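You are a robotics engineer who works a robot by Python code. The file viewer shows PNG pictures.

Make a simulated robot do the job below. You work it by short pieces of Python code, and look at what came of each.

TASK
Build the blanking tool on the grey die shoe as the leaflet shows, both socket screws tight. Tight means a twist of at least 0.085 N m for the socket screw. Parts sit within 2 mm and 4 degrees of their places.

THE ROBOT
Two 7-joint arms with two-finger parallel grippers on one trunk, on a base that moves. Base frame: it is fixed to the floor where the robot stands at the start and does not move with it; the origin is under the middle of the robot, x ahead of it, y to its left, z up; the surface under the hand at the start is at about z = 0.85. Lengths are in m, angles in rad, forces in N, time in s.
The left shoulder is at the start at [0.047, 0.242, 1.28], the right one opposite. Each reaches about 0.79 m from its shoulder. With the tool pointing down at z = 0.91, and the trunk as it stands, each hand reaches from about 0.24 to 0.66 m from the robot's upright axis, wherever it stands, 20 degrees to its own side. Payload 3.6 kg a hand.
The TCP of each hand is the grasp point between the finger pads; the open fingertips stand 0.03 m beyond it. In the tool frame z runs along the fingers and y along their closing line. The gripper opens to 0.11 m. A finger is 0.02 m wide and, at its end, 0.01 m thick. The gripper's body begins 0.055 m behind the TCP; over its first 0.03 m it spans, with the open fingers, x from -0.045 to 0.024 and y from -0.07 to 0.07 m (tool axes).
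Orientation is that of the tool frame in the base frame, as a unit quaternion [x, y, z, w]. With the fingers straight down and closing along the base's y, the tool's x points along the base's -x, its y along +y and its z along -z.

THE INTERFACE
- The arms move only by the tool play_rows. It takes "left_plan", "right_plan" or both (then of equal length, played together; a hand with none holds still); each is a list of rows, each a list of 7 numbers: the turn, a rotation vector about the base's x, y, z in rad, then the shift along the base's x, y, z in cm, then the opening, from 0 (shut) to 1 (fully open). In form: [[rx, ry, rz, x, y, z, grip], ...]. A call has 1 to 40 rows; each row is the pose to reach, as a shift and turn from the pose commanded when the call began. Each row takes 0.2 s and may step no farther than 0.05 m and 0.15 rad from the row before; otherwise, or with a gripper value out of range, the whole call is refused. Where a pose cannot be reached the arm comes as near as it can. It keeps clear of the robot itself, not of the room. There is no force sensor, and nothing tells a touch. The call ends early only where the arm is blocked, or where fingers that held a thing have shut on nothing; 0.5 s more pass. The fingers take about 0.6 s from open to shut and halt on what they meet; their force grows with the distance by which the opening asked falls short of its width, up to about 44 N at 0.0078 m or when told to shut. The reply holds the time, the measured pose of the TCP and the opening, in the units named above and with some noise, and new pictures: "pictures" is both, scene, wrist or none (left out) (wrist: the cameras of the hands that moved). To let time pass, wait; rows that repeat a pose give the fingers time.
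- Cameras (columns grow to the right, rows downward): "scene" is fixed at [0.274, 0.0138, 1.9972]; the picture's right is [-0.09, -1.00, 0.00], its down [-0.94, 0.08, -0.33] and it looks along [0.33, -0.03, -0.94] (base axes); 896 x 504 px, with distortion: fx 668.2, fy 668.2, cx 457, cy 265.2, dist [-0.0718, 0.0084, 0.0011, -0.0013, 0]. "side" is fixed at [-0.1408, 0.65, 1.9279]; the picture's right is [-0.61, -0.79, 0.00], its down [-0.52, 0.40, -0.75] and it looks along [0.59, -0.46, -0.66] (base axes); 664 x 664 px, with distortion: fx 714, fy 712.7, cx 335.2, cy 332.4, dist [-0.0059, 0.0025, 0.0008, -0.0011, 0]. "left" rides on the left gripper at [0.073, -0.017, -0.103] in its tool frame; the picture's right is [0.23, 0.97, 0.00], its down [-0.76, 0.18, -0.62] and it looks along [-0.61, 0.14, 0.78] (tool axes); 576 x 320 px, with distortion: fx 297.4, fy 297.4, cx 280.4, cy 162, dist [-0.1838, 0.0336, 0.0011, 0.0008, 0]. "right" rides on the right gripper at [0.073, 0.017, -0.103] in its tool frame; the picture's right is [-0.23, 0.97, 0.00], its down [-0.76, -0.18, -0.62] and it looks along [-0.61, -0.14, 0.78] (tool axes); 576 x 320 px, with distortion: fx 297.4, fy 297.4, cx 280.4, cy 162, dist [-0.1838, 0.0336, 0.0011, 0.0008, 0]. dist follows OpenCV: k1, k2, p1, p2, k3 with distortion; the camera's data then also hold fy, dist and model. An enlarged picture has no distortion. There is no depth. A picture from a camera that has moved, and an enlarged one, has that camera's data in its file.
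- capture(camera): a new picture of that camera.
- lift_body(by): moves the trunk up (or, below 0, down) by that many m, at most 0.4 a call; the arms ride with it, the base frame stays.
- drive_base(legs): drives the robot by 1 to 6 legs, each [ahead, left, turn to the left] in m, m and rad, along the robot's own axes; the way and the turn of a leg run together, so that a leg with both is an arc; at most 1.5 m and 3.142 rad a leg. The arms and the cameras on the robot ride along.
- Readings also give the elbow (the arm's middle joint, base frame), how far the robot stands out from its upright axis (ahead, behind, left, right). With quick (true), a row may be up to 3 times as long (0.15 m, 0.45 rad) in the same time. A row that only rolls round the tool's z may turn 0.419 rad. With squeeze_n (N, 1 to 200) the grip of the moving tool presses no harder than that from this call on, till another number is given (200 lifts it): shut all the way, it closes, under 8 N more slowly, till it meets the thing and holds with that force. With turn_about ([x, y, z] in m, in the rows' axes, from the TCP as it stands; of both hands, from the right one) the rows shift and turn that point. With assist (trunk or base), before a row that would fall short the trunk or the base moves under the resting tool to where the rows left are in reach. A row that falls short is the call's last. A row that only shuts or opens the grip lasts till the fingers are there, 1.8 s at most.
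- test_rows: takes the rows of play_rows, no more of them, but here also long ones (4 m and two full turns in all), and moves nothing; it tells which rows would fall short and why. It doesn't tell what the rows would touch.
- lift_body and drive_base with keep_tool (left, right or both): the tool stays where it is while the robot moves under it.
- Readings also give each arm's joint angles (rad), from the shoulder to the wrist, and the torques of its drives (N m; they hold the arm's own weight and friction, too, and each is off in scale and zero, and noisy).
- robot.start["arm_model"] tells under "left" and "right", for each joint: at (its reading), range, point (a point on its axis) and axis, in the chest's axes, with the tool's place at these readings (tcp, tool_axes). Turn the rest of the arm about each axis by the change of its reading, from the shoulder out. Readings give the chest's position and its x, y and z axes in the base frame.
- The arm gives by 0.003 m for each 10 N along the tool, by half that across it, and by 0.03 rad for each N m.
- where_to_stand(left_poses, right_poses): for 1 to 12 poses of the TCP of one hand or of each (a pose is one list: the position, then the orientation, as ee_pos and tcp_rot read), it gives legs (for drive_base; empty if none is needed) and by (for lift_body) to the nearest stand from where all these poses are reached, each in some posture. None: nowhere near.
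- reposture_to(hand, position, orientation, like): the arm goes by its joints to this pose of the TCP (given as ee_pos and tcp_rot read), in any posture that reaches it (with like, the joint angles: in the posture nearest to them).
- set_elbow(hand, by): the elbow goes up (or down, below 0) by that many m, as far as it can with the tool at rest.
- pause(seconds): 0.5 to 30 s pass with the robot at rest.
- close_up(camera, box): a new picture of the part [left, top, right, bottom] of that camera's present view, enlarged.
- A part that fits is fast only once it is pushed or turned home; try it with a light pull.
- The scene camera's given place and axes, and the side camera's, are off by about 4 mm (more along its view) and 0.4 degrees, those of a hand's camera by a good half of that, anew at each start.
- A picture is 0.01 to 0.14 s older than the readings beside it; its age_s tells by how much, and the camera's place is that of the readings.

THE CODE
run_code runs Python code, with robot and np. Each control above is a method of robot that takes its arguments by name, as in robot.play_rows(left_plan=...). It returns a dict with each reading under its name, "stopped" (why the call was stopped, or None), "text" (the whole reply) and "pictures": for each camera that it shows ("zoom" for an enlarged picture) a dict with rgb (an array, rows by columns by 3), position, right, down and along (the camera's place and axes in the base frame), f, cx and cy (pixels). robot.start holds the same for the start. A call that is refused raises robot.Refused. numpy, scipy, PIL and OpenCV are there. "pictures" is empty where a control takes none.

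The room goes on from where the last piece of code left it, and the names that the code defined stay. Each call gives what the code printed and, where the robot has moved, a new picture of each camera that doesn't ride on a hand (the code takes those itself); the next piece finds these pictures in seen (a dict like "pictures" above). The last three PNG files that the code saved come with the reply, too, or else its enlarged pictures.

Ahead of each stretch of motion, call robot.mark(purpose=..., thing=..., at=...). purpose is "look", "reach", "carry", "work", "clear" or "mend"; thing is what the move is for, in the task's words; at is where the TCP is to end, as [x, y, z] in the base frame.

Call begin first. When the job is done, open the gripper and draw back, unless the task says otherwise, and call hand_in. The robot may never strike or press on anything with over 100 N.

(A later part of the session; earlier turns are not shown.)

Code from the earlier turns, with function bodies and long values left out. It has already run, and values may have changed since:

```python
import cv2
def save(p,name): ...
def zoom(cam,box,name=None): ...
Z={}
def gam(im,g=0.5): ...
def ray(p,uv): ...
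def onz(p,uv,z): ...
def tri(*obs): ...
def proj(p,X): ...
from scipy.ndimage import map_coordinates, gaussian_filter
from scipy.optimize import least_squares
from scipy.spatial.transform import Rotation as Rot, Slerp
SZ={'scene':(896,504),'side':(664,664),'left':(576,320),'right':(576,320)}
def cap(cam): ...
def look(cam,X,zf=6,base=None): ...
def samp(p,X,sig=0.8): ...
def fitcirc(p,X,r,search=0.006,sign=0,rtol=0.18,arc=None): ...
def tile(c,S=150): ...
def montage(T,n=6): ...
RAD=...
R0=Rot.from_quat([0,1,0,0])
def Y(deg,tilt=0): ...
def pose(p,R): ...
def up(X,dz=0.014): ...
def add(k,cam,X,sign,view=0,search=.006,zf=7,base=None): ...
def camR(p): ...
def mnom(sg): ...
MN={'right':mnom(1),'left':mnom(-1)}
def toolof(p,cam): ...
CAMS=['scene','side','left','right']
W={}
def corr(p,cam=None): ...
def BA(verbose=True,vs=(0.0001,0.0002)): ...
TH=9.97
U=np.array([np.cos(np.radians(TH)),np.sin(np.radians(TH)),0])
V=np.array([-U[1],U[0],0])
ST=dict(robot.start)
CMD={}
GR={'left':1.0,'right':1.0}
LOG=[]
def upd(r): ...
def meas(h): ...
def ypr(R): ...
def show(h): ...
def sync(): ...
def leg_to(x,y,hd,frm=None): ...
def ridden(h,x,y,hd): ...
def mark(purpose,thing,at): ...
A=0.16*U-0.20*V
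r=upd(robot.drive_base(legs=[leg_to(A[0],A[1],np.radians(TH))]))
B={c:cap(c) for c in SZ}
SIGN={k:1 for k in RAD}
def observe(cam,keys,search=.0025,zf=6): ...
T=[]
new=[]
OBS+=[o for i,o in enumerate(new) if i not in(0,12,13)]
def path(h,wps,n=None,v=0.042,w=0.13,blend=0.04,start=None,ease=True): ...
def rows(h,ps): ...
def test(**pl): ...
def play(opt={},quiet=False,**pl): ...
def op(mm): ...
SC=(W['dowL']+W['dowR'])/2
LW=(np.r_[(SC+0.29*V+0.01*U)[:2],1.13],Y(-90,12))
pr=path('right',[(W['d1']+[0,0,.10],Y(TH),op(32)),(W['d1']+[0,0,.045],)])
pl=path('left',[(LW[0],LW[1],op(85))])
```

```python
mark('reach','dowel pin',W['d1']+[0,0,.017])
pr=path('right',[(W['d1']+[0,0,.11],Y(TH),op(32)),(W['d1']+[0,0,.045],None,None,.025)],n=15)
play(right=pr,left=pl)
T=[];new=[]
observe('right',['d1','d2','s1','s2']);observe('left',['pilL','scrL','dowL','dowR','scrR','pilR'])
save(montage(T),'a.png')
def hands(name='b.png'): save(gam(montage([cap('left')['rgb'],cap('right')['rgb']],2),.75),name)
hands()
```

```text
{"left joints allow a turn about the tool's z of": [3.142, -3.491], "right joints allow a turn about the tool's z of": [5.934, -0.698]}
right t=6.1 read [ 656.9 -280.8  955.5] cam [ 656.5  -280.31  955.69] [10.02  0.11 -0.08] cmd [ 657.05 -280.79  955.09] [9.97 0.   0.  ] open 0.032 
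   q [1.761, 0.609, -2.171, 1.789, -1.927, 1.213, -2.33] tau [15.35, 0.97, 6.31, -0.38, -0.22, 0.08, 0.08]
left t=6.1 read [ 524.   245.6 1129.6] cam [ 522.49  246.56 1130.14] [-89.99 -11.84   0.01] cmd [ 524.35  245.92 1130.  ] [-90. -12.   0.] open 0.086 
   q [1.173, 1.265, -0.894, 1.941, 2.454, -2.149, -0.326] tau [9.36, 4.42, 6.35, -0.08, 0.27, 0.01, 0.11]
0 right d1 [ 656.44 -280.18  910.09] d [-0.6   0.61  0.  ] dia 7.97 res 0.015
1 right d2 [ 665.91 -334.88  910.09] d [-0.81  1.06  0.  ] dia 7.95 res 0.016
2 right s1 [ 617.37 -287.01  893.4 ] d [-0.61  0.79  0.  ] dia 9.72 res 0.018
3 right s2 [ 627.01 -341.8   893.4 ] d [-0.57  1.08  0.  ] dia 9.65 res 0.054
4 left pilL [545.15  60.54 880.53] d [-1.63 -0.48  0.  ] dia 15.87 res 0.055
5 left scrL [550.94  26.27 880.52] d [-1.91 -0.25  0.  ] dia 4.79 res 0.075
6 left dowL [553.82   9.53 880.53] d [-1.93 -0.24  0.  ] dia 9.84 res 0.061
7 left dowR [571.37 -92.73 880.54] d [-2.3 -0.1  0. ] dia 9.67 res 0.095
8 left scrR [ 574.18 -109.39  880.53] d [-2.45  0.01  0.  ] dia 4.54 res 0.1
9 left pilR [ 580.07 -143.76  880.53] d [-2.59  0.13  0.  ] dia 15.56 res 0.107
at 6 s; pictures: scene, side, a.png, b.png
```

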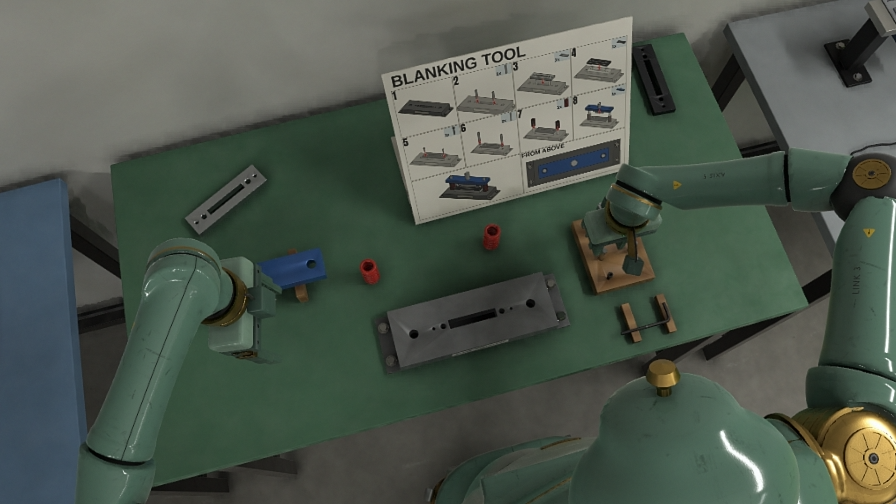

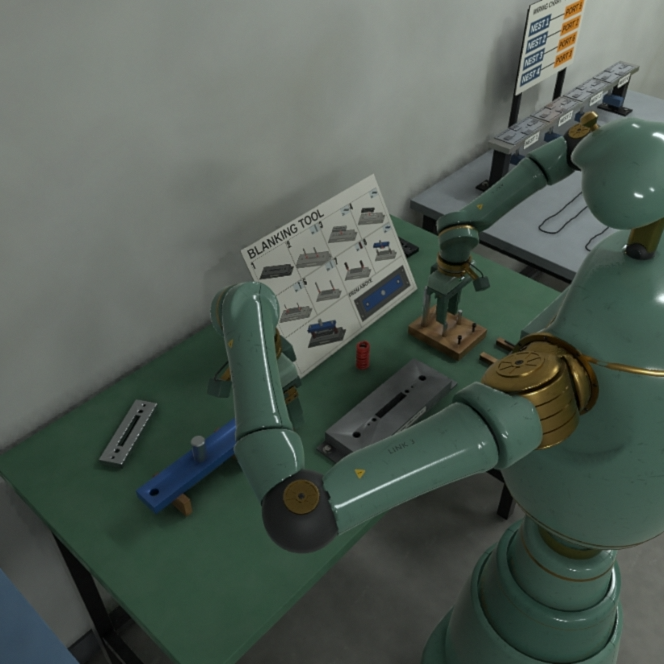

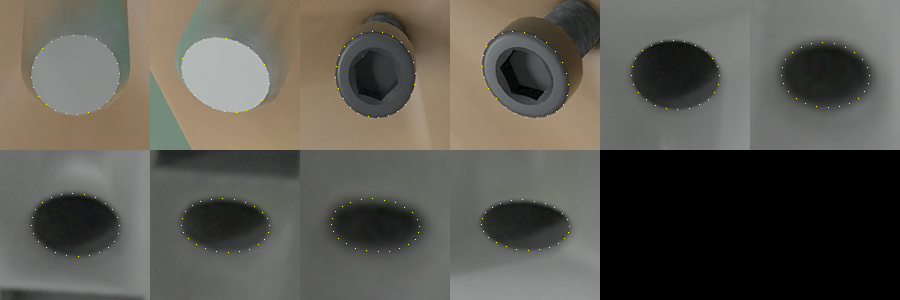

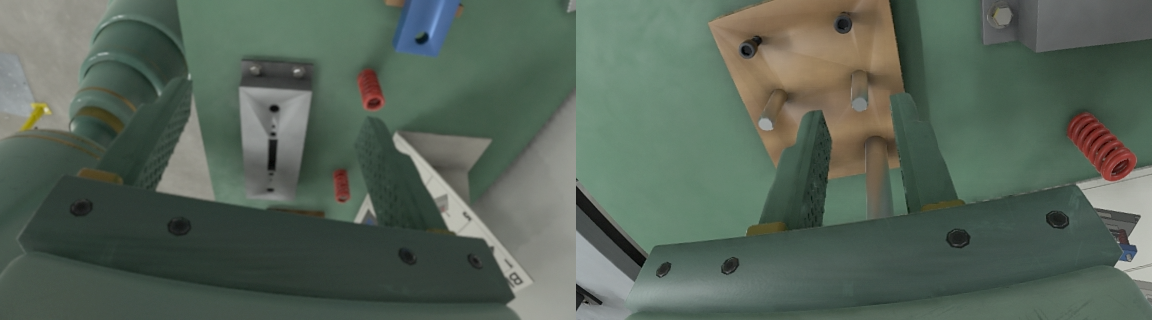

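```python
def setpose(p,cam,t,R):
    q={k:v for k,v in p.get('raw',p).items()};m,M=MN[cam];Rm=R.as_matrix();q['position']=t+Rm@m;q['right'],q['down'],q['along']=(Rm@M).T;q['cam']=cam;return q
def fused(cam,p=None,st=None,cmd=None):
    st=st or ST;t,Rt=toolof(p if p is not None else cap(cam),cam);ts=[t,np.array(st[cam+'_ee_pos'])];Rs=[Rot.from_matrix(Rt),Rot.from_quat(st[cam+'_tcp_rot'])]
    if cmd is not None: ts.append(cmd[0]);Rs.append(cmd[1])
    return np.mean(ts,0),Rot.concatenate(Rs).mean()
OBS+=[o for o in new if not(o[1]=='left' and o[0][:3]=='scr')]
sts={0:robot.start,2.7:LOG[0],6.1:LOG[1]}
OBS=[(k,cam,v,setpose(p,cam,*fused(cam,p,sts[v],CMD[cam] if v==6.1 else None)) if cam in MN else p,uv) for k,cam,v,p,uv in OBS]
VS=(0.00035,0.0008)
print((BA(vs=VS)*1000).round(2))
POSE={}
def hview(cam,X=None,zf=6,usecmd=False):
    """corrected (and, for a hand, pose-averaged) picture; enlarged round X if given"""
    b=cap(cam)
    if cam in MN:
        ps=fused(cam,b,None,CMD[cam] if usecmd else None);POSE[cam]=ps;fx=lambda p:corr(setpose(p,cam,*ps),cam)
    else: fx=lambda p:corr(p,cam)
    b=fx(b)
    return b if X is None else fx(look(cam,X,zf,b))
def observe(cam,keys,search=.0025,zf=6):
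    b=hview(cam);out=[]
    for k in keys:
        X=W[k];uv=proj(b,X)
        if not(4<uv[0]<SZ[cam][0]-4 and 4<uv[1]<SZ[cam][1]-4): print(k,'out of view');out.append(None);continue
        z=min(zf,SZ[cam][1]/(3.2*RAD[k]*b['f']/np.linalg.norm(X-b['position'])))
        p=hview(cam,X,z);c=fitcirc(p,X,RAD[k],sign=SIGN[k],search=search)
        print(len(new),cam,k,(c['X']*1000).round(2),'d',((c['X']-X)*1000).round(2),'dia',round(c['r']*2000,2),'res',round(c['res'],3));T.append(tile(c));new.append((k,cam,ST['time'],p['raw'],c['uv']));out.append(c)
    return out
def big(im,s=2): return cv2.resize(im,None,fx=s,fy=s,interpolation=cv2.INTER_CUBIC)
def draw(p,circs=(),pts=(),s=1,g=0.6):
    im=big(gam(p['rgb'],g),s).copy();th=np.linspace(0,2*np.pi,36,endpoint=False);cols=[(255,255,0),(255,0,0),(0,255,255),(255,0,255)]
    for i,(X,r) in enumerate(circs):
        for q in proj(p,X+r*np.c_[np.cos(th),np.sin(th),0*th]): cv2.circle(im,tuple(np.round((q+.5)*s-.5).astype(int)),1 if s>1 else 0,cols[i%4],-1)
    for X in pts: cv2.drawMarker(im,tuple(np.round((proj(p,X)+.5)*s-.5).astype(int)),(255,0,0),cv2.MARKER_CROSS,7)
    return im
p=hview('side',W['d1']+[0,0,.04],4.5);t,R=fused('right',cmd=CMD['right'])
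save(draw(p,pts=[t+R.apply([x,y,.03]) for x in(-.01,.01) for y in(-.016,.016)]),'a.png')
p=hview('right',W['d1']+[0,0,-.018],4.5);save(draw(p,[(W['d1'],.004),(W['d1']-[0,0,.038],.005)],s=2),'b.png')
```

```text
cost 25.9 fg [0.0097 0.0555 0.0298] bad [] fing [-0.7  0.1  0.9  0.6 -0.3  0.2  0.3 -1.4  0.5 -0.5  0.1  1.1 -0.4  0.7 -0.3 -0.6]
scene [ 2.54 -3.39  5.29 -6.15 -0.47  0.45] [1.06 1.02 0.97 0.93 0.9  0.69]
side [ 0.73 -1.1   6.31  2.09  2.67  0.59] [1.1  1.38 1.25 0.99 0.77 0.83]
left [ 0.81 -0.04  3.01  0.54 -1.12  4.33] [0.18 0.3  0.66 1.1  0.93 0.8 ]
right [-0.63 -2.27  3.22  1.75 -4.69 -5.73] [0.2  0.32 0.66 1.29 1.11 0.79]
bluL [643.78 432.86 905.82] [0.54 0.48 0.84]
bluR [679.54 228.18 905.82] [0.41 0.36 0.84]
d1 [ 656.79 -280.79  909.76] [0.4  0.26 0.74]
d2 [ 666.39 -335.88  909.76] [0.42 0.31 0.74]
dieD1 [807.   435.24 862.25] [0.54 0.53 0.96]
dieD2 [871.95 354.18 862.25] [0.54 0.5  0.96]
dieS1 [796.31 448.46 862.24] [0.54 0.54 0.96]
dieS2 [882.62 340.94 862.25] [0.54 0.49 0.96]
dowL [555.3    9.86 880.92] [0.34 0.25 0.71]
dowR [573.16 -92.46 880.92] [0.34 0.25 0.71]
p1 [ 710.91 -271.27  979.75] [0.4  0.27 0.73]
p2 [ 720.58 -326.42  979.74] [0.42 0.28 0.73]
pilL [546.4   61.03 880.93] [0.34 0.27 0.71]
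pilR [ 582.1  -143.66  880.92] [0.35 0.26 0.71]
s1 [ 617.49 -287.68  893.33] [0.42 0.27 0.84]
s2 [ 627.14 -342.74  893.33] [0.44 0.34 0.84]
scrL [552.41  26.6  880.92] [0.34 0.26 0.71]
scrR [ 576.12 -109.22  880.92] [0.35 0.25 0.71]
shank [661.7  330.57 952.38] [0.43 0.42 0.8 ]
strD1 [ 981.37 -459.53  861.81] [0.75 0.56 1.13]
strD2 [1084.5  -447.15  861.81] [0.79 0.58 1.12]
strS1 [ 964.42 -461.66  861.81] [0.74 0.56 1.13]
strS2 [1101.27 -444.93  861.81] [0.8  0.59 1.12]
[[-0.1  -0.16 -0.12  0.11 -0.48  0.26]
 [ 0.04 -0.07 -0.21 -0.07 -0.2   0.37]
 [ 0.09 -0.33 -0.14  0.48  0.68 -0.35]
 [ 0.21  0.07  0.14 -0.3   0.19 -0.06]
 [-0.01  0.05  0.23  0.27 -0.29  0.41]
 [-0.22  0.11 -0.27 -0.05 -0.29 -0.16]]
at 6 s; pictures: a.png, b.png
```

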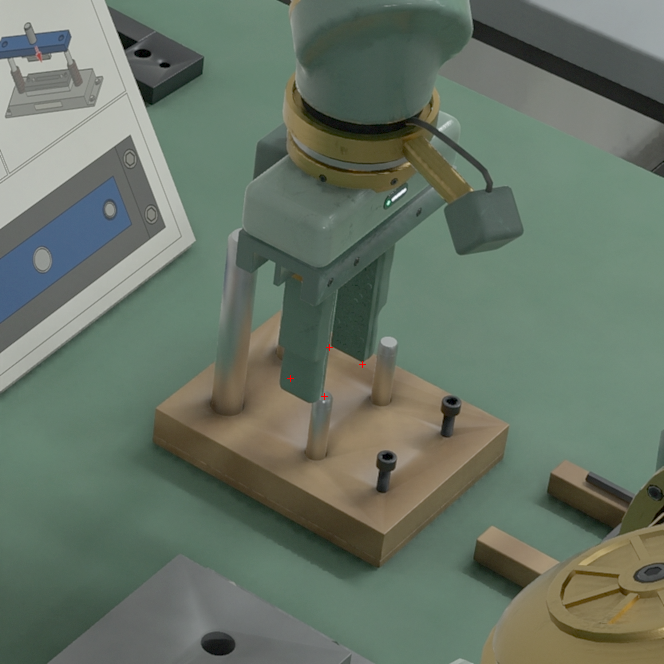

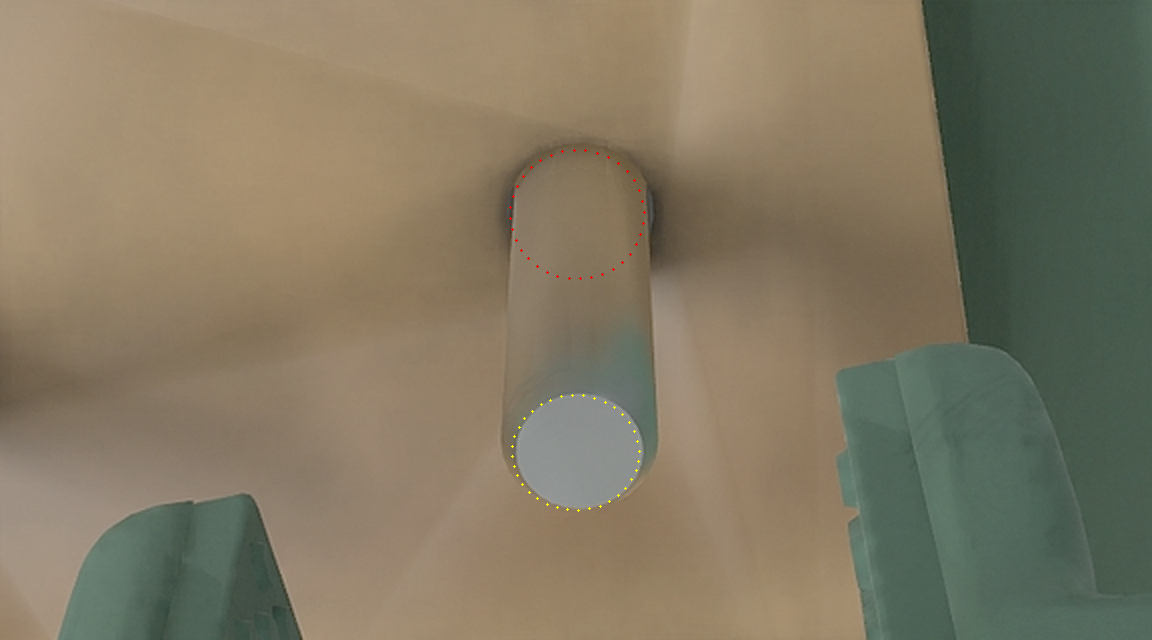

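```python
def grip(h,mm,ps=None):
    p,R=(ps[-1][:2] if ps else CMD[h]);return [(p,R,op(mm))]
g=W['d1']+[0,0,.016]+[0.0002,-0.0001,0]
ps=path('right',[(g,None,op(22),.015)]);ps+=grip('right',0,ps)
play(right=ps)
p=hview('right',W['d1']+[0,0,-.018],4);save(draw(p,[(W['d1'],.004),(W['d1']-[0,0,.039],.005)],s=2),'b.png');Z['d1grip']=p
save(draw(hview('side',W['d1']+[0,0,.03],5)),'a.png')
```

```text
{"right joints allow a turn about the tool's z of": [5.934, -0.698]}
right t=7.5 read [ 655.9 -281.1  926. ] cam [ 656.4  -281.94  926.53] [10.06 -0.01 -0.09] cmd [ 656.99 -280.89  925.76] [9.97 0.   0.  ] open 0.0085 
   q [1.693, 0.59, -2.18, 1.744, -1.958, 1.161, -2.306] tau [15.28, 0.49, 6.35, -0.56, -0.15, 0.09, 0.05]
at 8 s; pictures: scene, side, b.png, a.png
```

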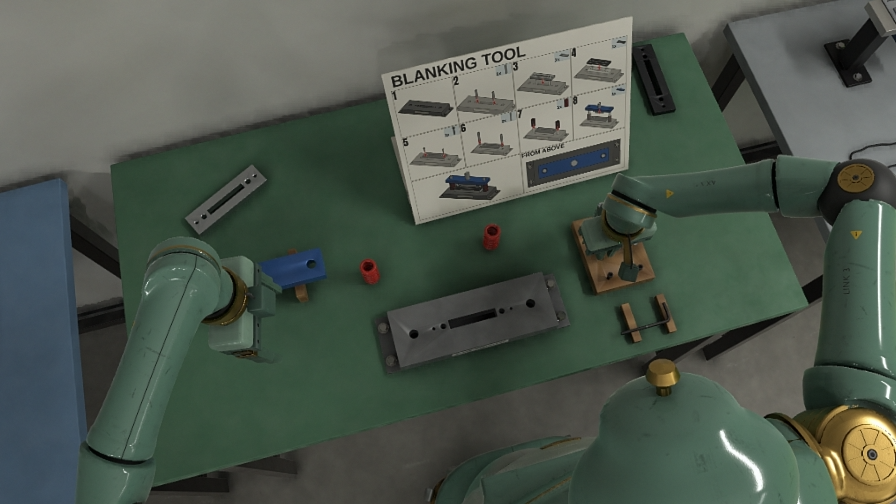

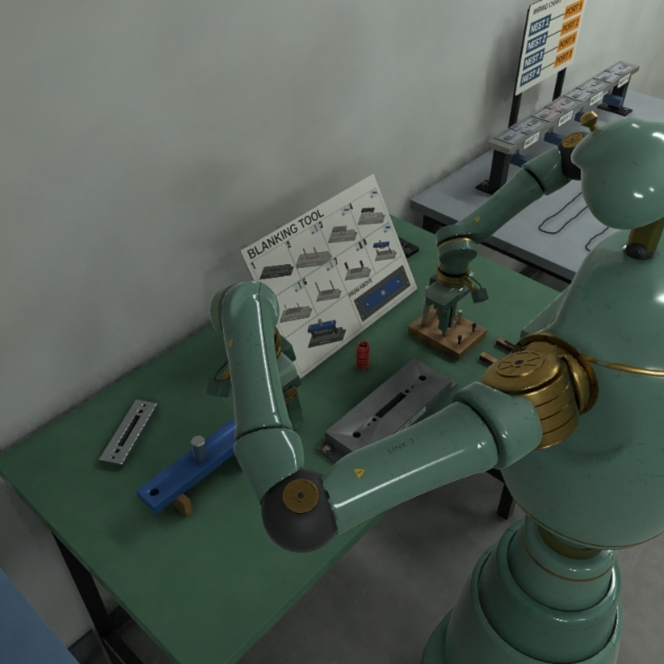

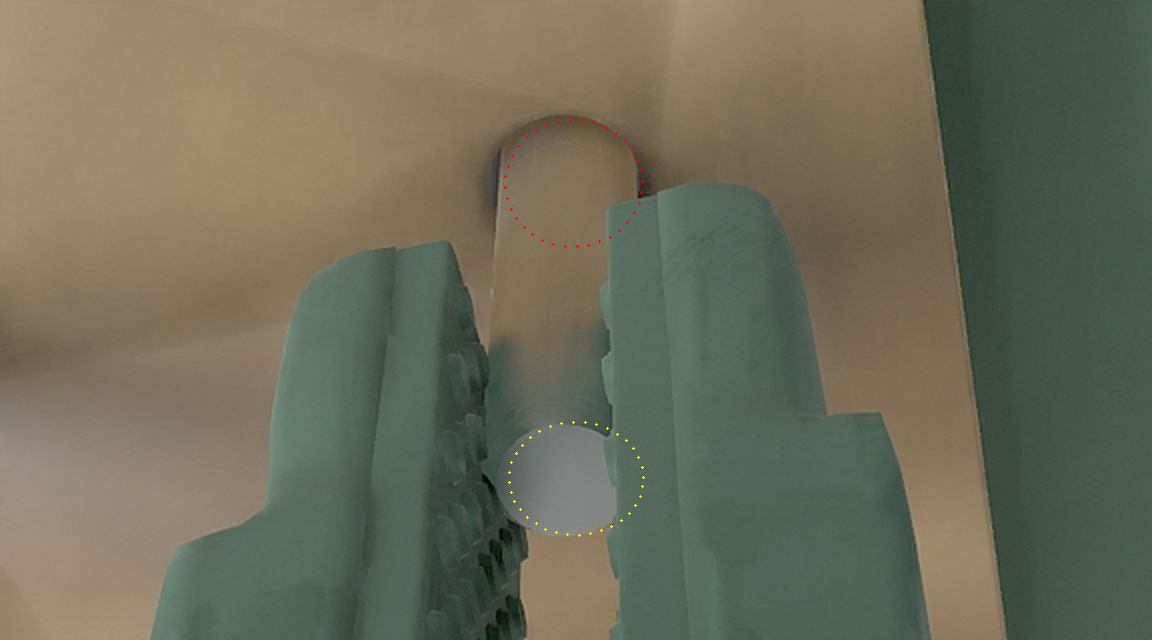

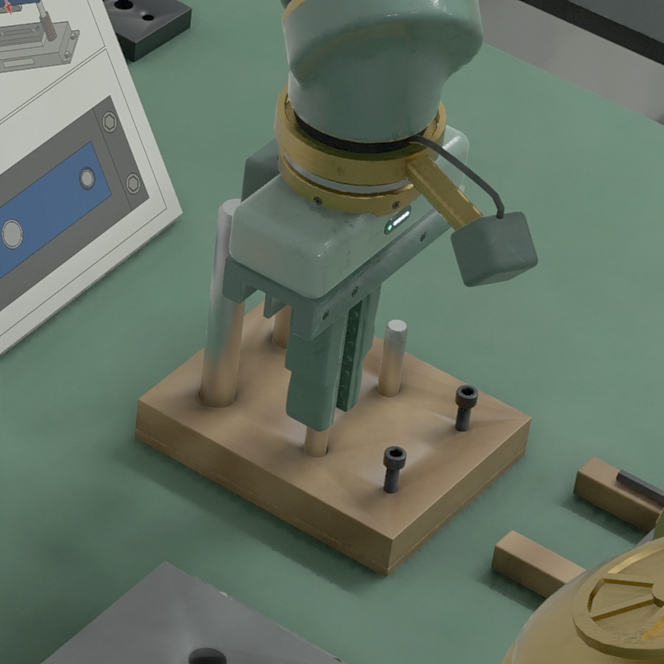

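```python
g=CMD['right'][0];hv=W['dowL']+[0,0,.084]
mark('carry','dowel pin',W['dowL']+[0,0,.045])
ps=path('right',[(g+[0,0,.025],None,None,.015),(g+[0,0,.07],),(hv+[0,0,.025],),(hv,None,None,.02)])
play(right=ps)
X=W['dowL']+[0,0,.008]
V3={c:hview(c,X,6 if c=='right' else 10,usecmd=(c=='right')) for c in CAMS}
save(draw(V3['right'],[(W['dowL'],.005)],s=2),'a.png')
def crop(im,w,h):
    H,Wd=im.shape[:2];return im[H//2-h//2:H//2+h//2,Wd//2-w//2:Wd//2+w//2]
def trio(circs,pts=(),name='b.png'): save(np.hstack([crop(draw(V3[c],circs,pts,s=2),400,600) for c in('scene','side','left')]),name)
trio([(W['dowL'],.005)]);hands('c.png')
```

```text
{"right joints allow a turn about the tool's z of": [5.411, -1.047]}
right t=10.5 read [553.6   9.5 963.8] cam [554.54   9.55 965.  ] [10.02 -0.15 -0.03] cmd [555.3    9.86 964.92] [9.97 0.   0.  ] open 0.0085 
   q [1.639, -0.218, -1.991, 1.323, -1.862, 1.375, -2.019] tau [14.49, 1.53, 6.35, -1.38, -0.13, 0.09, 0.03]
at 11 s; pictures: scene, side, a.png, b.png, c.png
```

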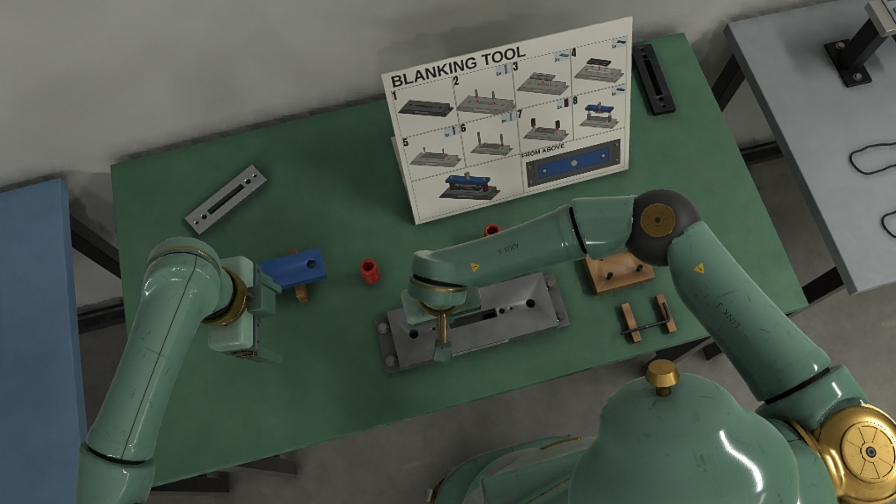

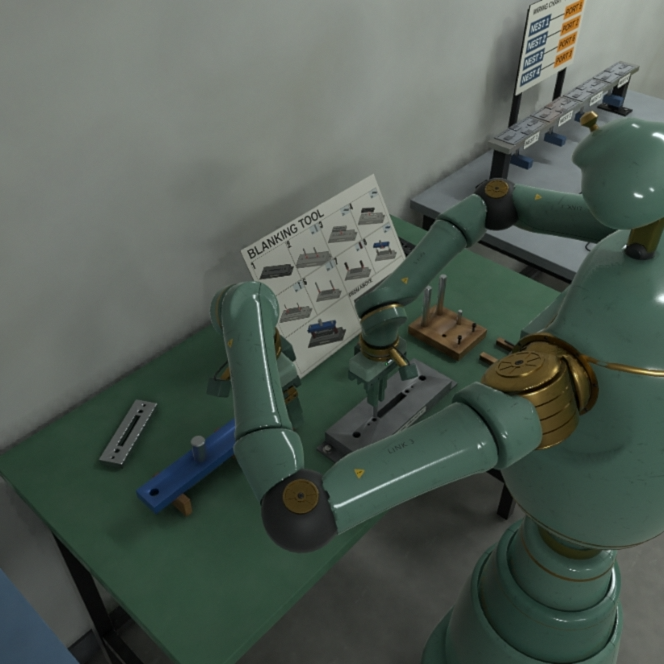

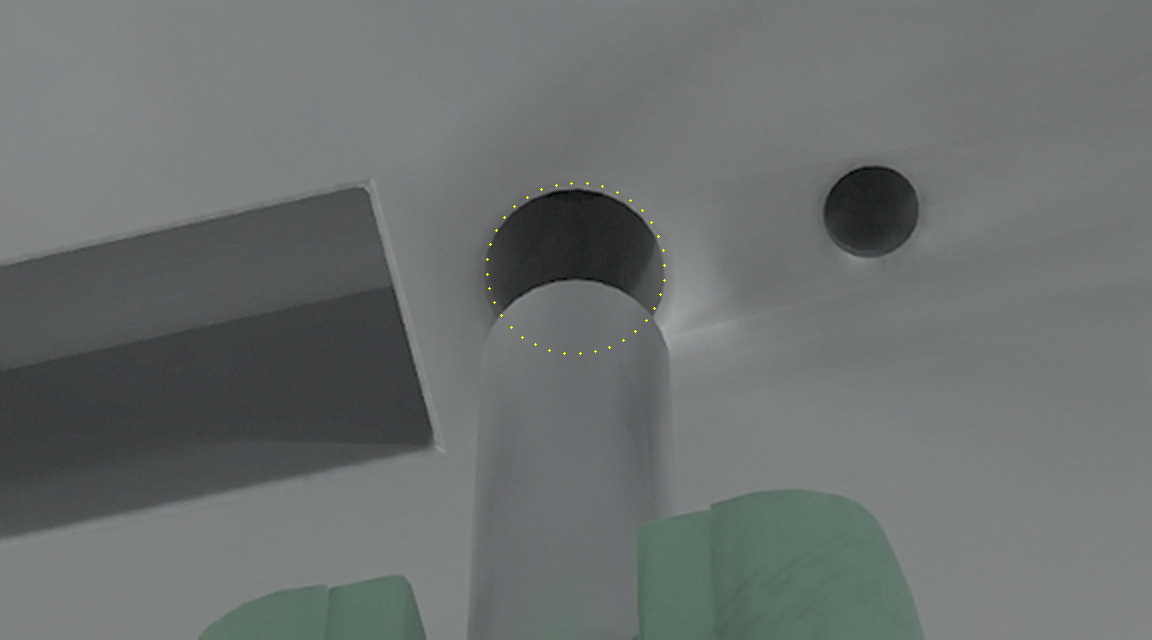

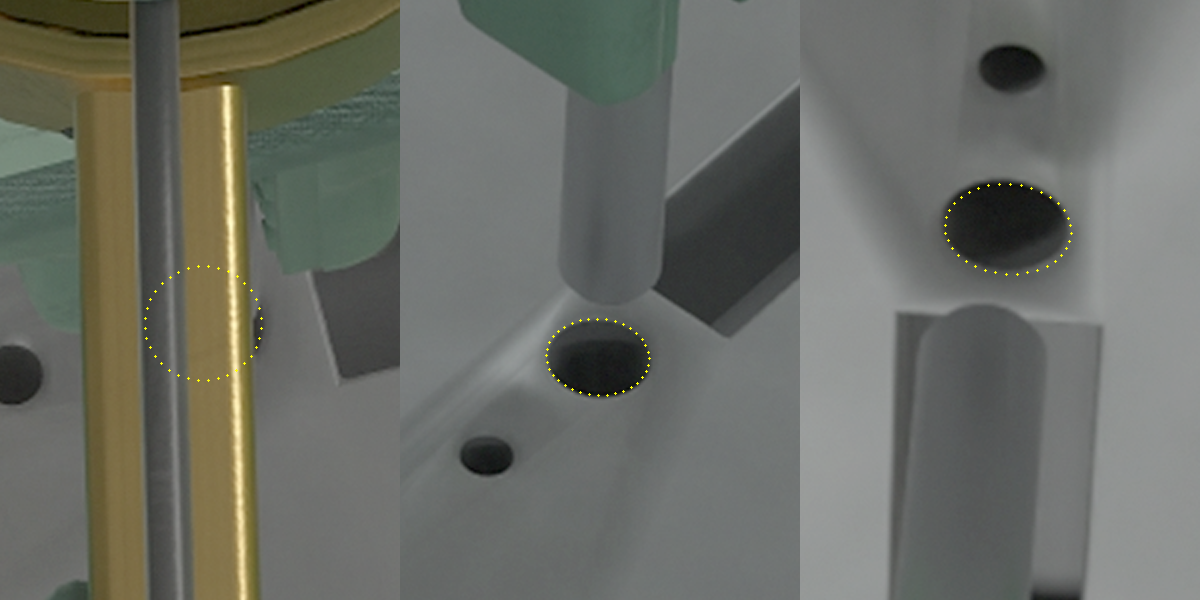

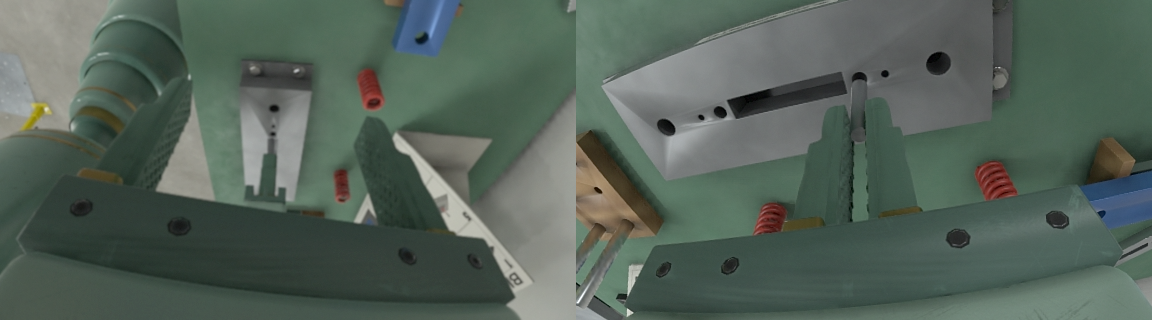

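```python
from scipy.spatial import ConvexHull
def align(p,X,r,sign=1,arc=None,search=.001):
    c=fitcirc(p,X,r,search=search,sign=sign,arc=arc,rtol=.1);q=dict(p);q['position']=p['position']+(X-c['X']);print('align',p['cam'],((X-c['X'])*1000).round(2),'dia',round(c['r']*2000,2),'res',round(c['res'],3));return q
def near_arc(p,X,half=100):
    d=p['position']-X;a=np.degrees(np.arctan2(d[1],d[0]));return (a-half,a+half)
_th=np.linspace(0,2*np.pi,90,endpoint=False)
def pinhull(p,x,prof):
    Rm=Rot.from_rotvec([-x[4],x[3],0]).as_matrix()
    Q=np.vstack([np.c_[r*np.cos(_th),r*np.sin(_th),h+0*_th] for h,r in prof]);uv=proj(p,Q@Rm.T+x[:3]);H=ConvexHull(uv);return uv,H,Q[:,2]
def edge_at(p,pt,n,k,sig=0.8):
    samp(p,np.array([p['position']+p['along']]),sig);G=p['_g%s'%sig];s=np.arange(-k,k+.01,.25);t=np.c_[-n[:,1],n[:,0]];I=0
    for o in(-1.5,0,1.5):
        q=pt[:,None]+s[None,:,None]*n[:,None]+o*t[:,None];I=I+np.stack([map_coordinates(G[...,c],[q[...,1],q[...,0]],order=1,mode='nearest') for c in range(3)],-1)/3
    d=np.linalg.norm(I[:,4:]-I[:,:-4],axis=-1);j=d.argmax(1);return pt+s[2:-2][j][:,None]*n,d.max(1)
def fitpin(views,x0,prof,hmax,ks=(9,5,3,2),tilt_sd=0.02,z_sd=0.005,name='a.png'):
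    x=np.r_[x0,0,0] if len(x0)==3 else np.array(x0,float);xp=x.copy()
    for k in ks:
        E=[]
        for p,hm in zip(views,hmax):
            uv,H,hh=pinhull(p,x,prof);v=np.r_[H.vertices,H.vertices[0]];c=np.r_[0,np.cumsum(np.linalg.norm(np.diff(uv[v],axis=0),axis=1))];s=np.arange(0,c[-1],2.5)
            pt=np.c_[np.interp(s,c,uv[v,0]),np.interp(s,c,uv[v,1])];h=np.interp(s,c,hh[v]);n=H.equations[(np.c_[pt,np.ones(len(pt))]@H.equations.T).argmax(1),:2]
            sh=p['rgb'].shape;m=(abs(h)<hm)&(pt[:,0]>3)&(pt[:,1]>3)&(pt[:,0]<sh[1]-3)&(pt[:,1]<sh[0]-3);e,w=edge_at(p,pt[m],n[m],k);E.append((e[w>1.5],np.minimum(w[w>1.5]/5,1)))
        def f(y):
            r=[w*(np.c_[e,np.ones(len(e))]@pinhull(p,y,prof)[1].equations.T).max(1) for p,(e,w) in zip(views,E)]
            return np.concatenate(r+[(y[3:]-xp[3:])/tilt_sd*.5,np.full(50,(y[2]-xp[2])/z_sd*.1)])
        o=least_squares(f,x,x_scale=[1e-3]*3+[.02]*2,loss='cauchy',f_scale=max(.6,k/5),diff_step=None);x=o.x
    ims=[]
    for p,(e,w) in zip(views,E):
        im=big(gam(p['rgb'],.6)).copy();uv,H,_=pinhull(p,x,prof)
        cv2.polylines(im,[np.round(((uv[H.vertices]+.5)*2-.5)*8).astype(np.int32)],True,(255,255,0),1,cv2.LINE_AA,3)
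        for q in e: cv2.circle(im,tuple(np.round((q+.5)*2-.5).astype(int)),1,(255,0,0),-1)
        ims.append(crop(im,440,600))
    if name: save(np.hstack(ims),name)
    print('pin tip',(x[:3]*1000).round(2),'lean deg',np.degrees(x[3:]).round(2),'res px',np.median(abs(o.fun[:-52])).round(2));return x
DOW=[(0,.004),(.0025,.005),(.05,.005)]
H=W['dowL'];vs=[align(V3['right'],H,.005,arc=near_arc(V3['right'],H)),align(V3['side'],H,.005),align(V3['left'],H,.005)]
x=fitpin(vs,H+[-.0003,-.0004,.0125],DOW,[.018,.022,.03]);print((x[:3]-H)*1000)
T=[];new=[];observe('right',['pilL','scrL','dowR','scrR','pilR']);save(montage(T),'b.png')
```

```text
align right [-0.42  0.12  0.  ] dia 10.13 res 0.016
align side [ 0.22 -0.04  0.  ] dia 10.04 res 0.035
align left [ 0.36 -0.39  0.  ] dia 9.93 res 0.033
pin tip [554.4    9.94 892.97] lean deg [0.16 0.01] res px 0.24
[-0.9018  0.0751 12.0521]
0 right pilL [546.4   60.43 880.93] d [ 0.  -0.6  0. ] dia 16.0 res 0.026
1 right scrL [552.41  26.23 880.92] d [ 0.   -0.37  0.  ] dia 5.26 res 0.012
2 right dowR [573.07 -92.1  880.92] d [-0.09  0.36  0.  ] dia 10.08 res 0.021
3 right scrR [ 576.   -108.73  880.92] d [-0.12  0.5   0.  ] dia 5.22 res 0.032
4 right pilR [ 581.88 -143.    880.92] d [-0.22  0.66  0.  ] dia 15.98 res 0.031
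at 11 s; pictures: a.png, b.png
```

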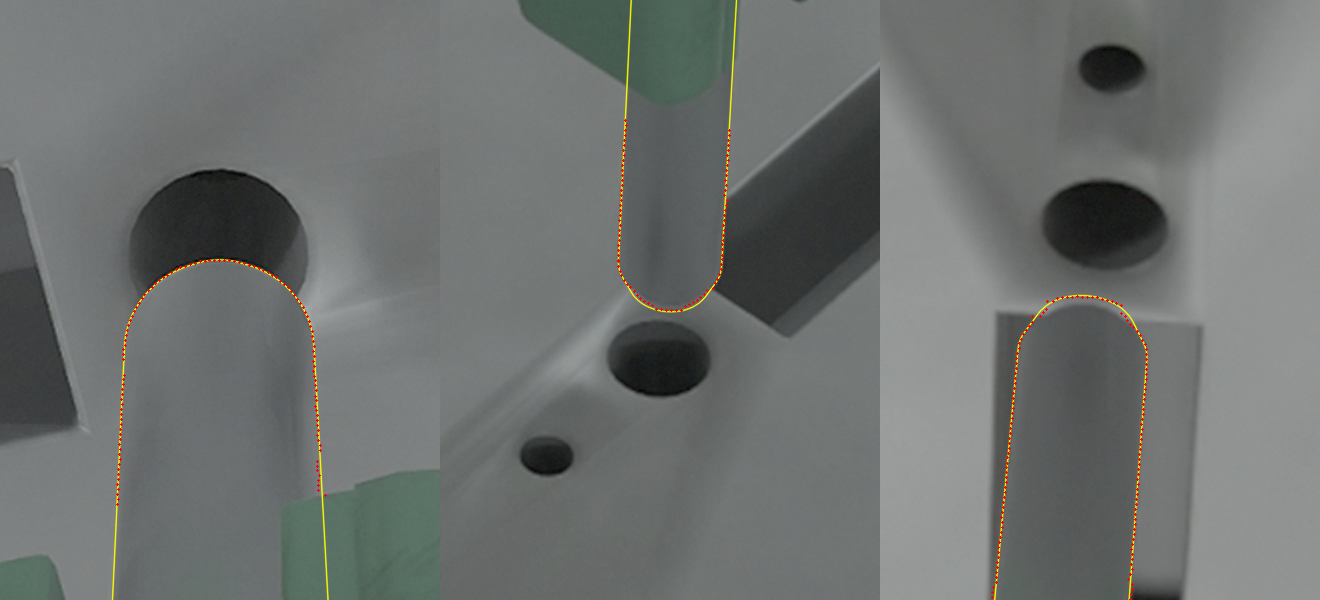

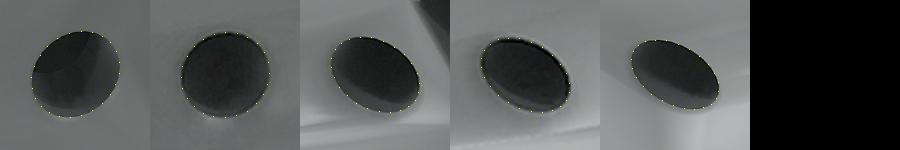

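```python
OBS+=new
c=CMD['right'][0]+np.r_[(H-x[:3])[:2],0]
ps=path('right',[(c+[0,0,-.006],None,None,.006),(c+[0,0,-.024],None,None,.005)],blend=.002)
play(right=ps)
def chk(X,circs=(),zr=5):
    global V3
    V3={c:hview(c,X,zr if c=='right' else 8,usecmd=False) for c in('right','side','left')}
    save(np.hstack([crop(draw(V3[c],circs,s=2),440,620) for c in V3]),'a.png')
chk(H+[0,0,.012],[(H,.005)])
```

```text
{"right joints allow a turn about the tool's z of": [5.411, -0.873]}
right t=12.1 read [553.9  10.2 939.1] cam [555.36  10.12 941.4 ] [10.07  0.24 -0.02] cmd [556.2    9.79 940.92] [9.97 0.   0.  ] open 0.0085 
   q [1.583, -0.237, -2.021, 1.265, -1.871, 1.344, -2.033] tau [15.29, 0.89, 6.14, -2.45, -0.73, -0.28, -0.01]
at 12 s; pictures: scene, side, a.png
```

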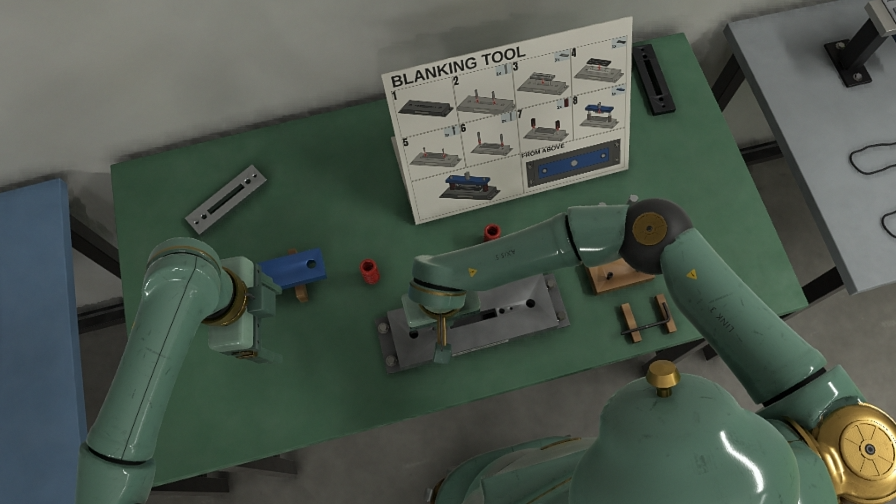

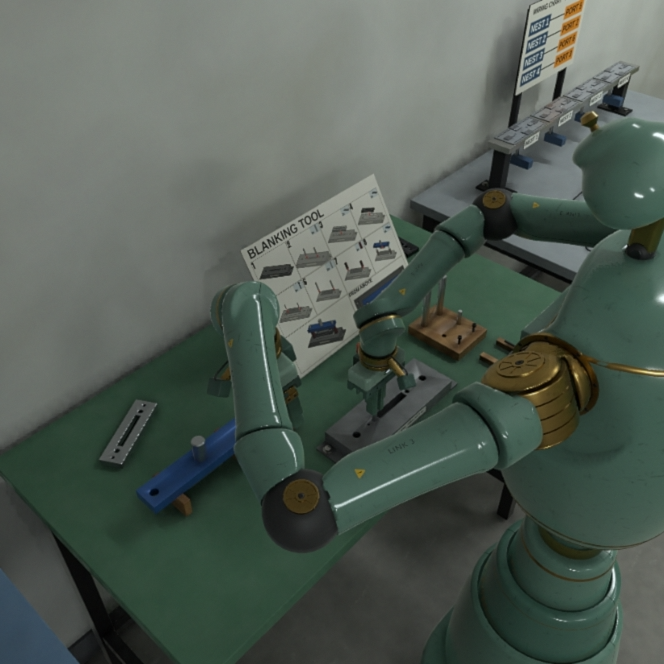

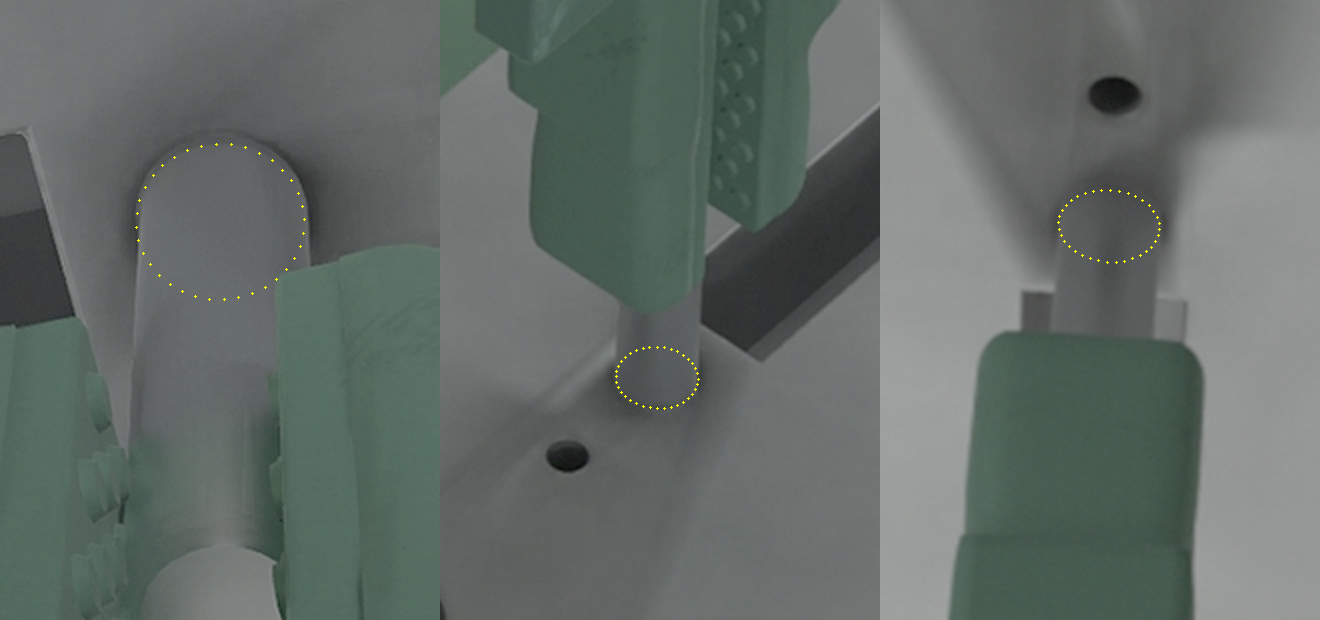

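```python
AM=robot.start['arm_model']
def fk(h,st=None,q=None):
    st=st or ST;m=AM[h];q=np.array(st[h+'_joint angles'] if q is None else q);R=np.array(st['chest axes']).T;t=np.array(st['chest position']);ax=[];pt=[];Ts=[]
    for i in range(7):
        a=np.array(m['axis'][i]);a=a/np.linalg.norm(a);p=np.array(m['point'][i]);ax.append(R@a);pt.append(R@p+t)
        Ri=Rot.from_rotvec(a*(q[i]-m['at'][i])).as_matrix();t=t+R@(p-Ri@p);R=R@Ri;Ts.append((R,t))
    return R@np.array(m['tcp'])+t,R@np.array(m['tool_axes']).T,np.array(ax),np.array(pt),Ts
def jac(h,st=None):
    p,R,ax,pt,_=fk(h,st);return np.c_[np.cross(ax,p-pt),ax]
def greg(h,st):
    p,R,ax,pt,Ts=fk(h,st);cols=[]
    for j,X in[(2,pt[3]),(4,pt[5]),(6,p)]:
        c=np.cross(ax,X-pt)[:,2]*9.81;c[j+1:]=0;cols.append(c)
    return np.array(cols).T
REF={};GM={h:np.linalg.lstsq(np.vstack([greg(h,s) for s in[robot.start]+LOG[:2]]),np.concatenate([s[h+'_joint torques'] for s in[robot.start]+LOG[:2]]),rcond=None)[0] for h in MN}
print(GM)
def resid(h,st): return np.array(st[h+'_joint torques'])-greg(h,st)@GM[h]
def zero(h,st=None): REF[h]=resid(h,st or ST)
def force(h,st=None,lever=0.04):
    """force of the world on the hand (N, base axes), moment about a point `lever` below the TCP"""
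    st=st or ST;d=-(resid(h,st)-REF[h]);p,R,ax,pt,_=fk(h,st);J=np.c_[np.cross(ax,p+R[:,2]*lever-pt),ax];s=np.array([.3,.3,.2,.2,.04,.04,.03])
    w=np.linalg.lstsq(np.vstack([J/s[:,None],np.diag([.02]*3+[5,5,3])]),np.r_[d/s,np.zeros(6)],rcond=None)[0];print('  force on',h,w[:3].round(1),'moment',w[3:].round(2));return w
for s in [robot.start]+LOG: print(resid('right',s).round(2),resid('left',s).round(2),s['left_ee_pos'],s['robot x, y, heading'],s['chest position'])
zero('right',LOG[-2]);force('right')
```

```text
{'right': array([  2.1218, -20.5612,  22.8965]), 'left': array([2.0661, 1.7758, 0.2206])}
[ 0.04  0.79 -0.47 -0.13 -0.15  0.11  0.04] [-0.22 -0.04  0.22 -0.02  0.16 -0.   -0.03] [0.5002, 0.2042, 1.1886] [0.0036, -0.0014, 0.004] [0.028, -0.0009, 1.2818]
[ 0.18  0.65 -0.49 -0.13 -0.14  0.16  0.04] [-0.06  0.25 -0.02 -0.05  0.1  -0.05  0.01] [0.6506, 0.1137, 1.1878] [0.1898, -0.1708, 0.163] [0.2191, -0.1645, 1.282]
[ 0.71  1.21 -0.31 -0.14 -0.2  -0.01  0.08] [ 0.17  0.42 -0.06 -0.48  0.2  -0.06  0.11] [0.524, 0.2456, 1.1296] [0.1895, -0.1706, 0.163] [0.2168, -0.1643, 1.2824]
[ 0.48  0.58 -0.26 -0.53 -0.1   0.12  0.05] [-0.74  1.08  0.29  0.65  0.14  0.08 -0.01] [0.5242, 0.2456, 1.1295] [0.1895, -0.1706, 0.163] [0.2169, -0.1642, 1.2824]
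[ 0.38  1.6  -0.51 -0.47 -0.05  0.13  0.03] [-1.27  1.32  0.44  0.02  0.14 -0.05  0.04] [0.5241, 0.2458, 1.1295] [0.1895, -0.1706, 0.163] [0.2168, -0.164, 1.2824]
[ 1.41  1.54 -0.53 -1.78 -0.85 -0.35 -0.01] [-0.69  1.1   0.22  0.44  0.14 -0.02  0.  ] [0.5238, 0.2456, 1.1296] [0.1894, -0.1706, 0.163] [0.2164, -0.1642, 1.2824]
  force on right [-2.8 -2.6  0.8] moment [ 0.25  0.18 -0.04]
at 12 s; pictures: none, as the robot has not moved
```

```python
GM['right']=GM['left']=np.array([2.07,1.0,1.0]);zero('right',LOG[-2])
c=CMD['right'][0]+[-.0005,-.0001,0];c[2]=.9225
mark('work','dowel pin',c)
play(right=path('right',[(c,None,None,.005)]));force('right')
chk(H+[0,0,.015],[(H,.005),(H+[0,0,.029],.004)])
```

```text
{"right joints allow a turn about the tool's z of": [5.411, -0.873]}
right t=13.3 read [554.5   9.3 926.5] cam [554.44  11.19 927.14] [ 9.96  0.13 -0.03] cmd [555.7    9.69 922.5 ] [9.97 0.   0.  ] open 0.0085 
   q [1.553, -0.246, -2.037, 1.237, -1.88, 1.325, -2.035] tau [11.63, 0.92, 3.2, -2.34, -0.84, -0.39, -0.01]
  force on right [-3.  -2.8 12. ] moment [ 0.3   0.07 -0.04]
at 13 s; pictures: scene, side, a.png
```

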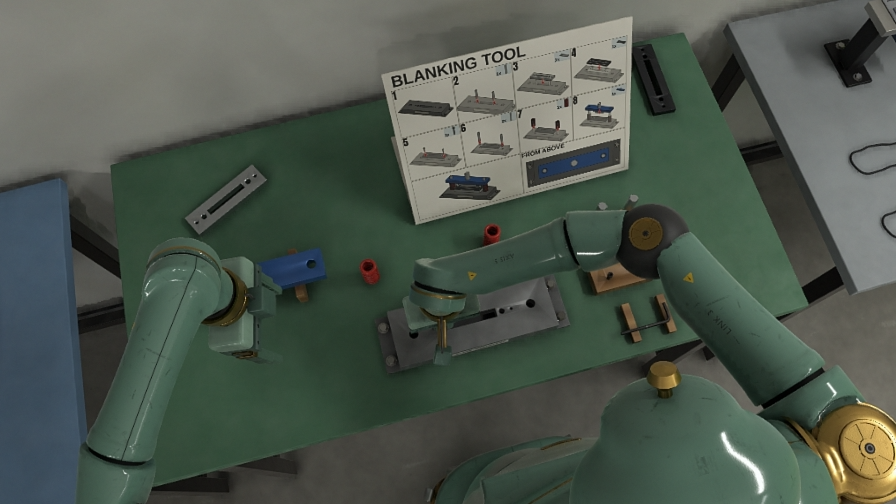

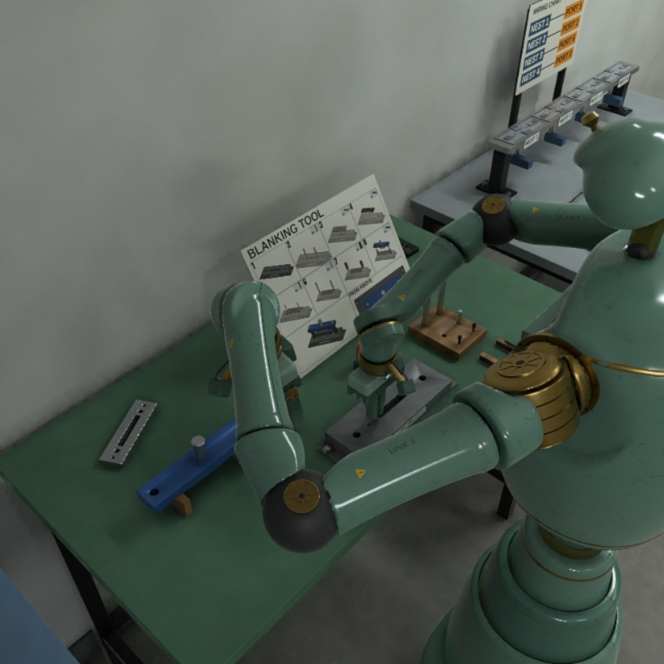

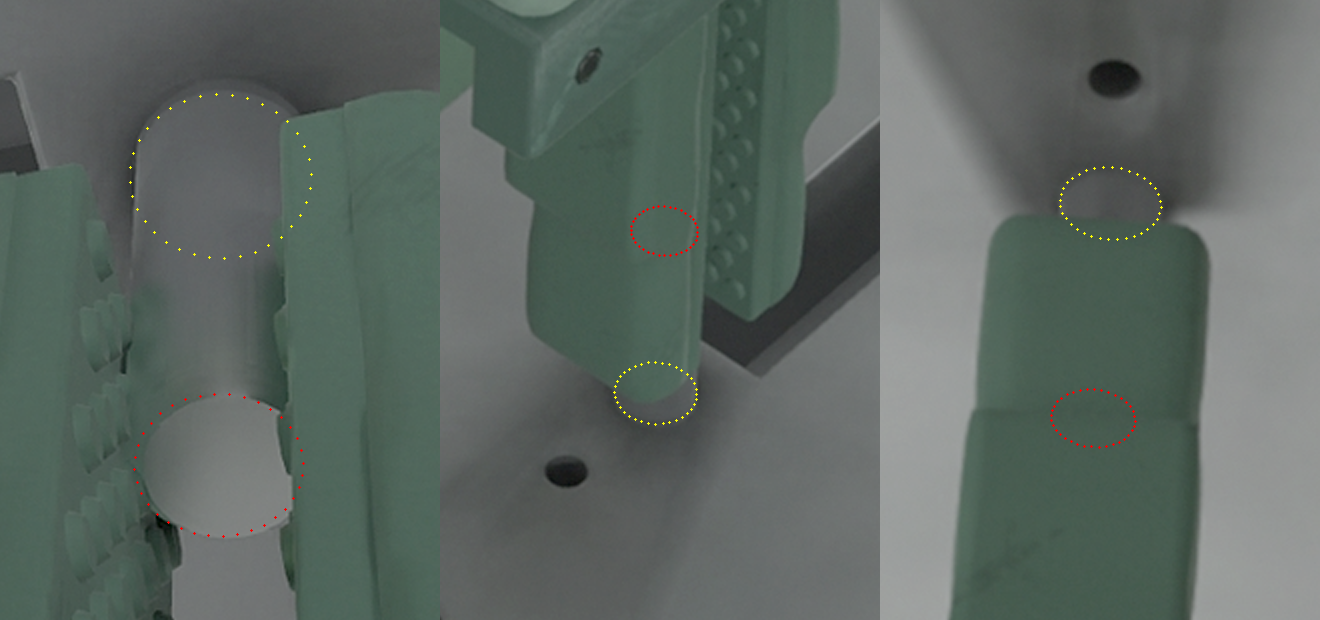

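```python
def pnp(cam,keys,search=.0015):
    """hand position from known holes, with the averaged orientation"""
    b=hview(cam,usecmd=False);ps=POSE[cam];A_=np.zeros((3,3));b_=np.zeros(3)
    for k in keys:
        p=hview(cam,W[k],5);c=fitcirc(p,W[k],RAD[k],sign=SIGN[k],search=search);o,d=ray(p,c['uv']);M=np.eye(3)-np.outer(d,d);A_+=M;b_+=M@(W[k]-o)
    t=ps[0]+np.linalg.solve(A_,b_);print('  hand by picture',(t*1000).round(2));return t
pnp('right',['pilL','scrL','dowR','pilR'])
c=CMD['right'][0]+[0,0,-.006]
play(right=path('right',[(c,None,None,.003)]));force('right');pnp('right',['pilL','scrL','dowR','pilR'])
chk(H+[0,0,.015],[(H,.005),(H+[0,0,.029],.004)])
```

```text
hand by picture [554.86   9.94 927.41]
{"right joints allow a turn about the tool's z of": [5.411, -0.873]}
right t=14.2 read [554.4   9.6 926.3] cam [553.86  10.13 926.65] [10.03 -0.09 -0.1 ] cmd [555.7    9.69 916.5 ] [9.97 0.   0.  ] open 0.0085 
   q [1.552, -0.25, -2.039, 1.232, -1.881, 1.325, -2.035] tau [7.15, 1.62, 0.23, -1.75, -0.91, -0.85, 0.01]
  force on right [-3.2 -3.9 25.7] moment [ 0.02  0.07 -0.02]
  hand by picture [554.65  10.17 927.35]
at 14 s; pictures: scene, side, a.png
```

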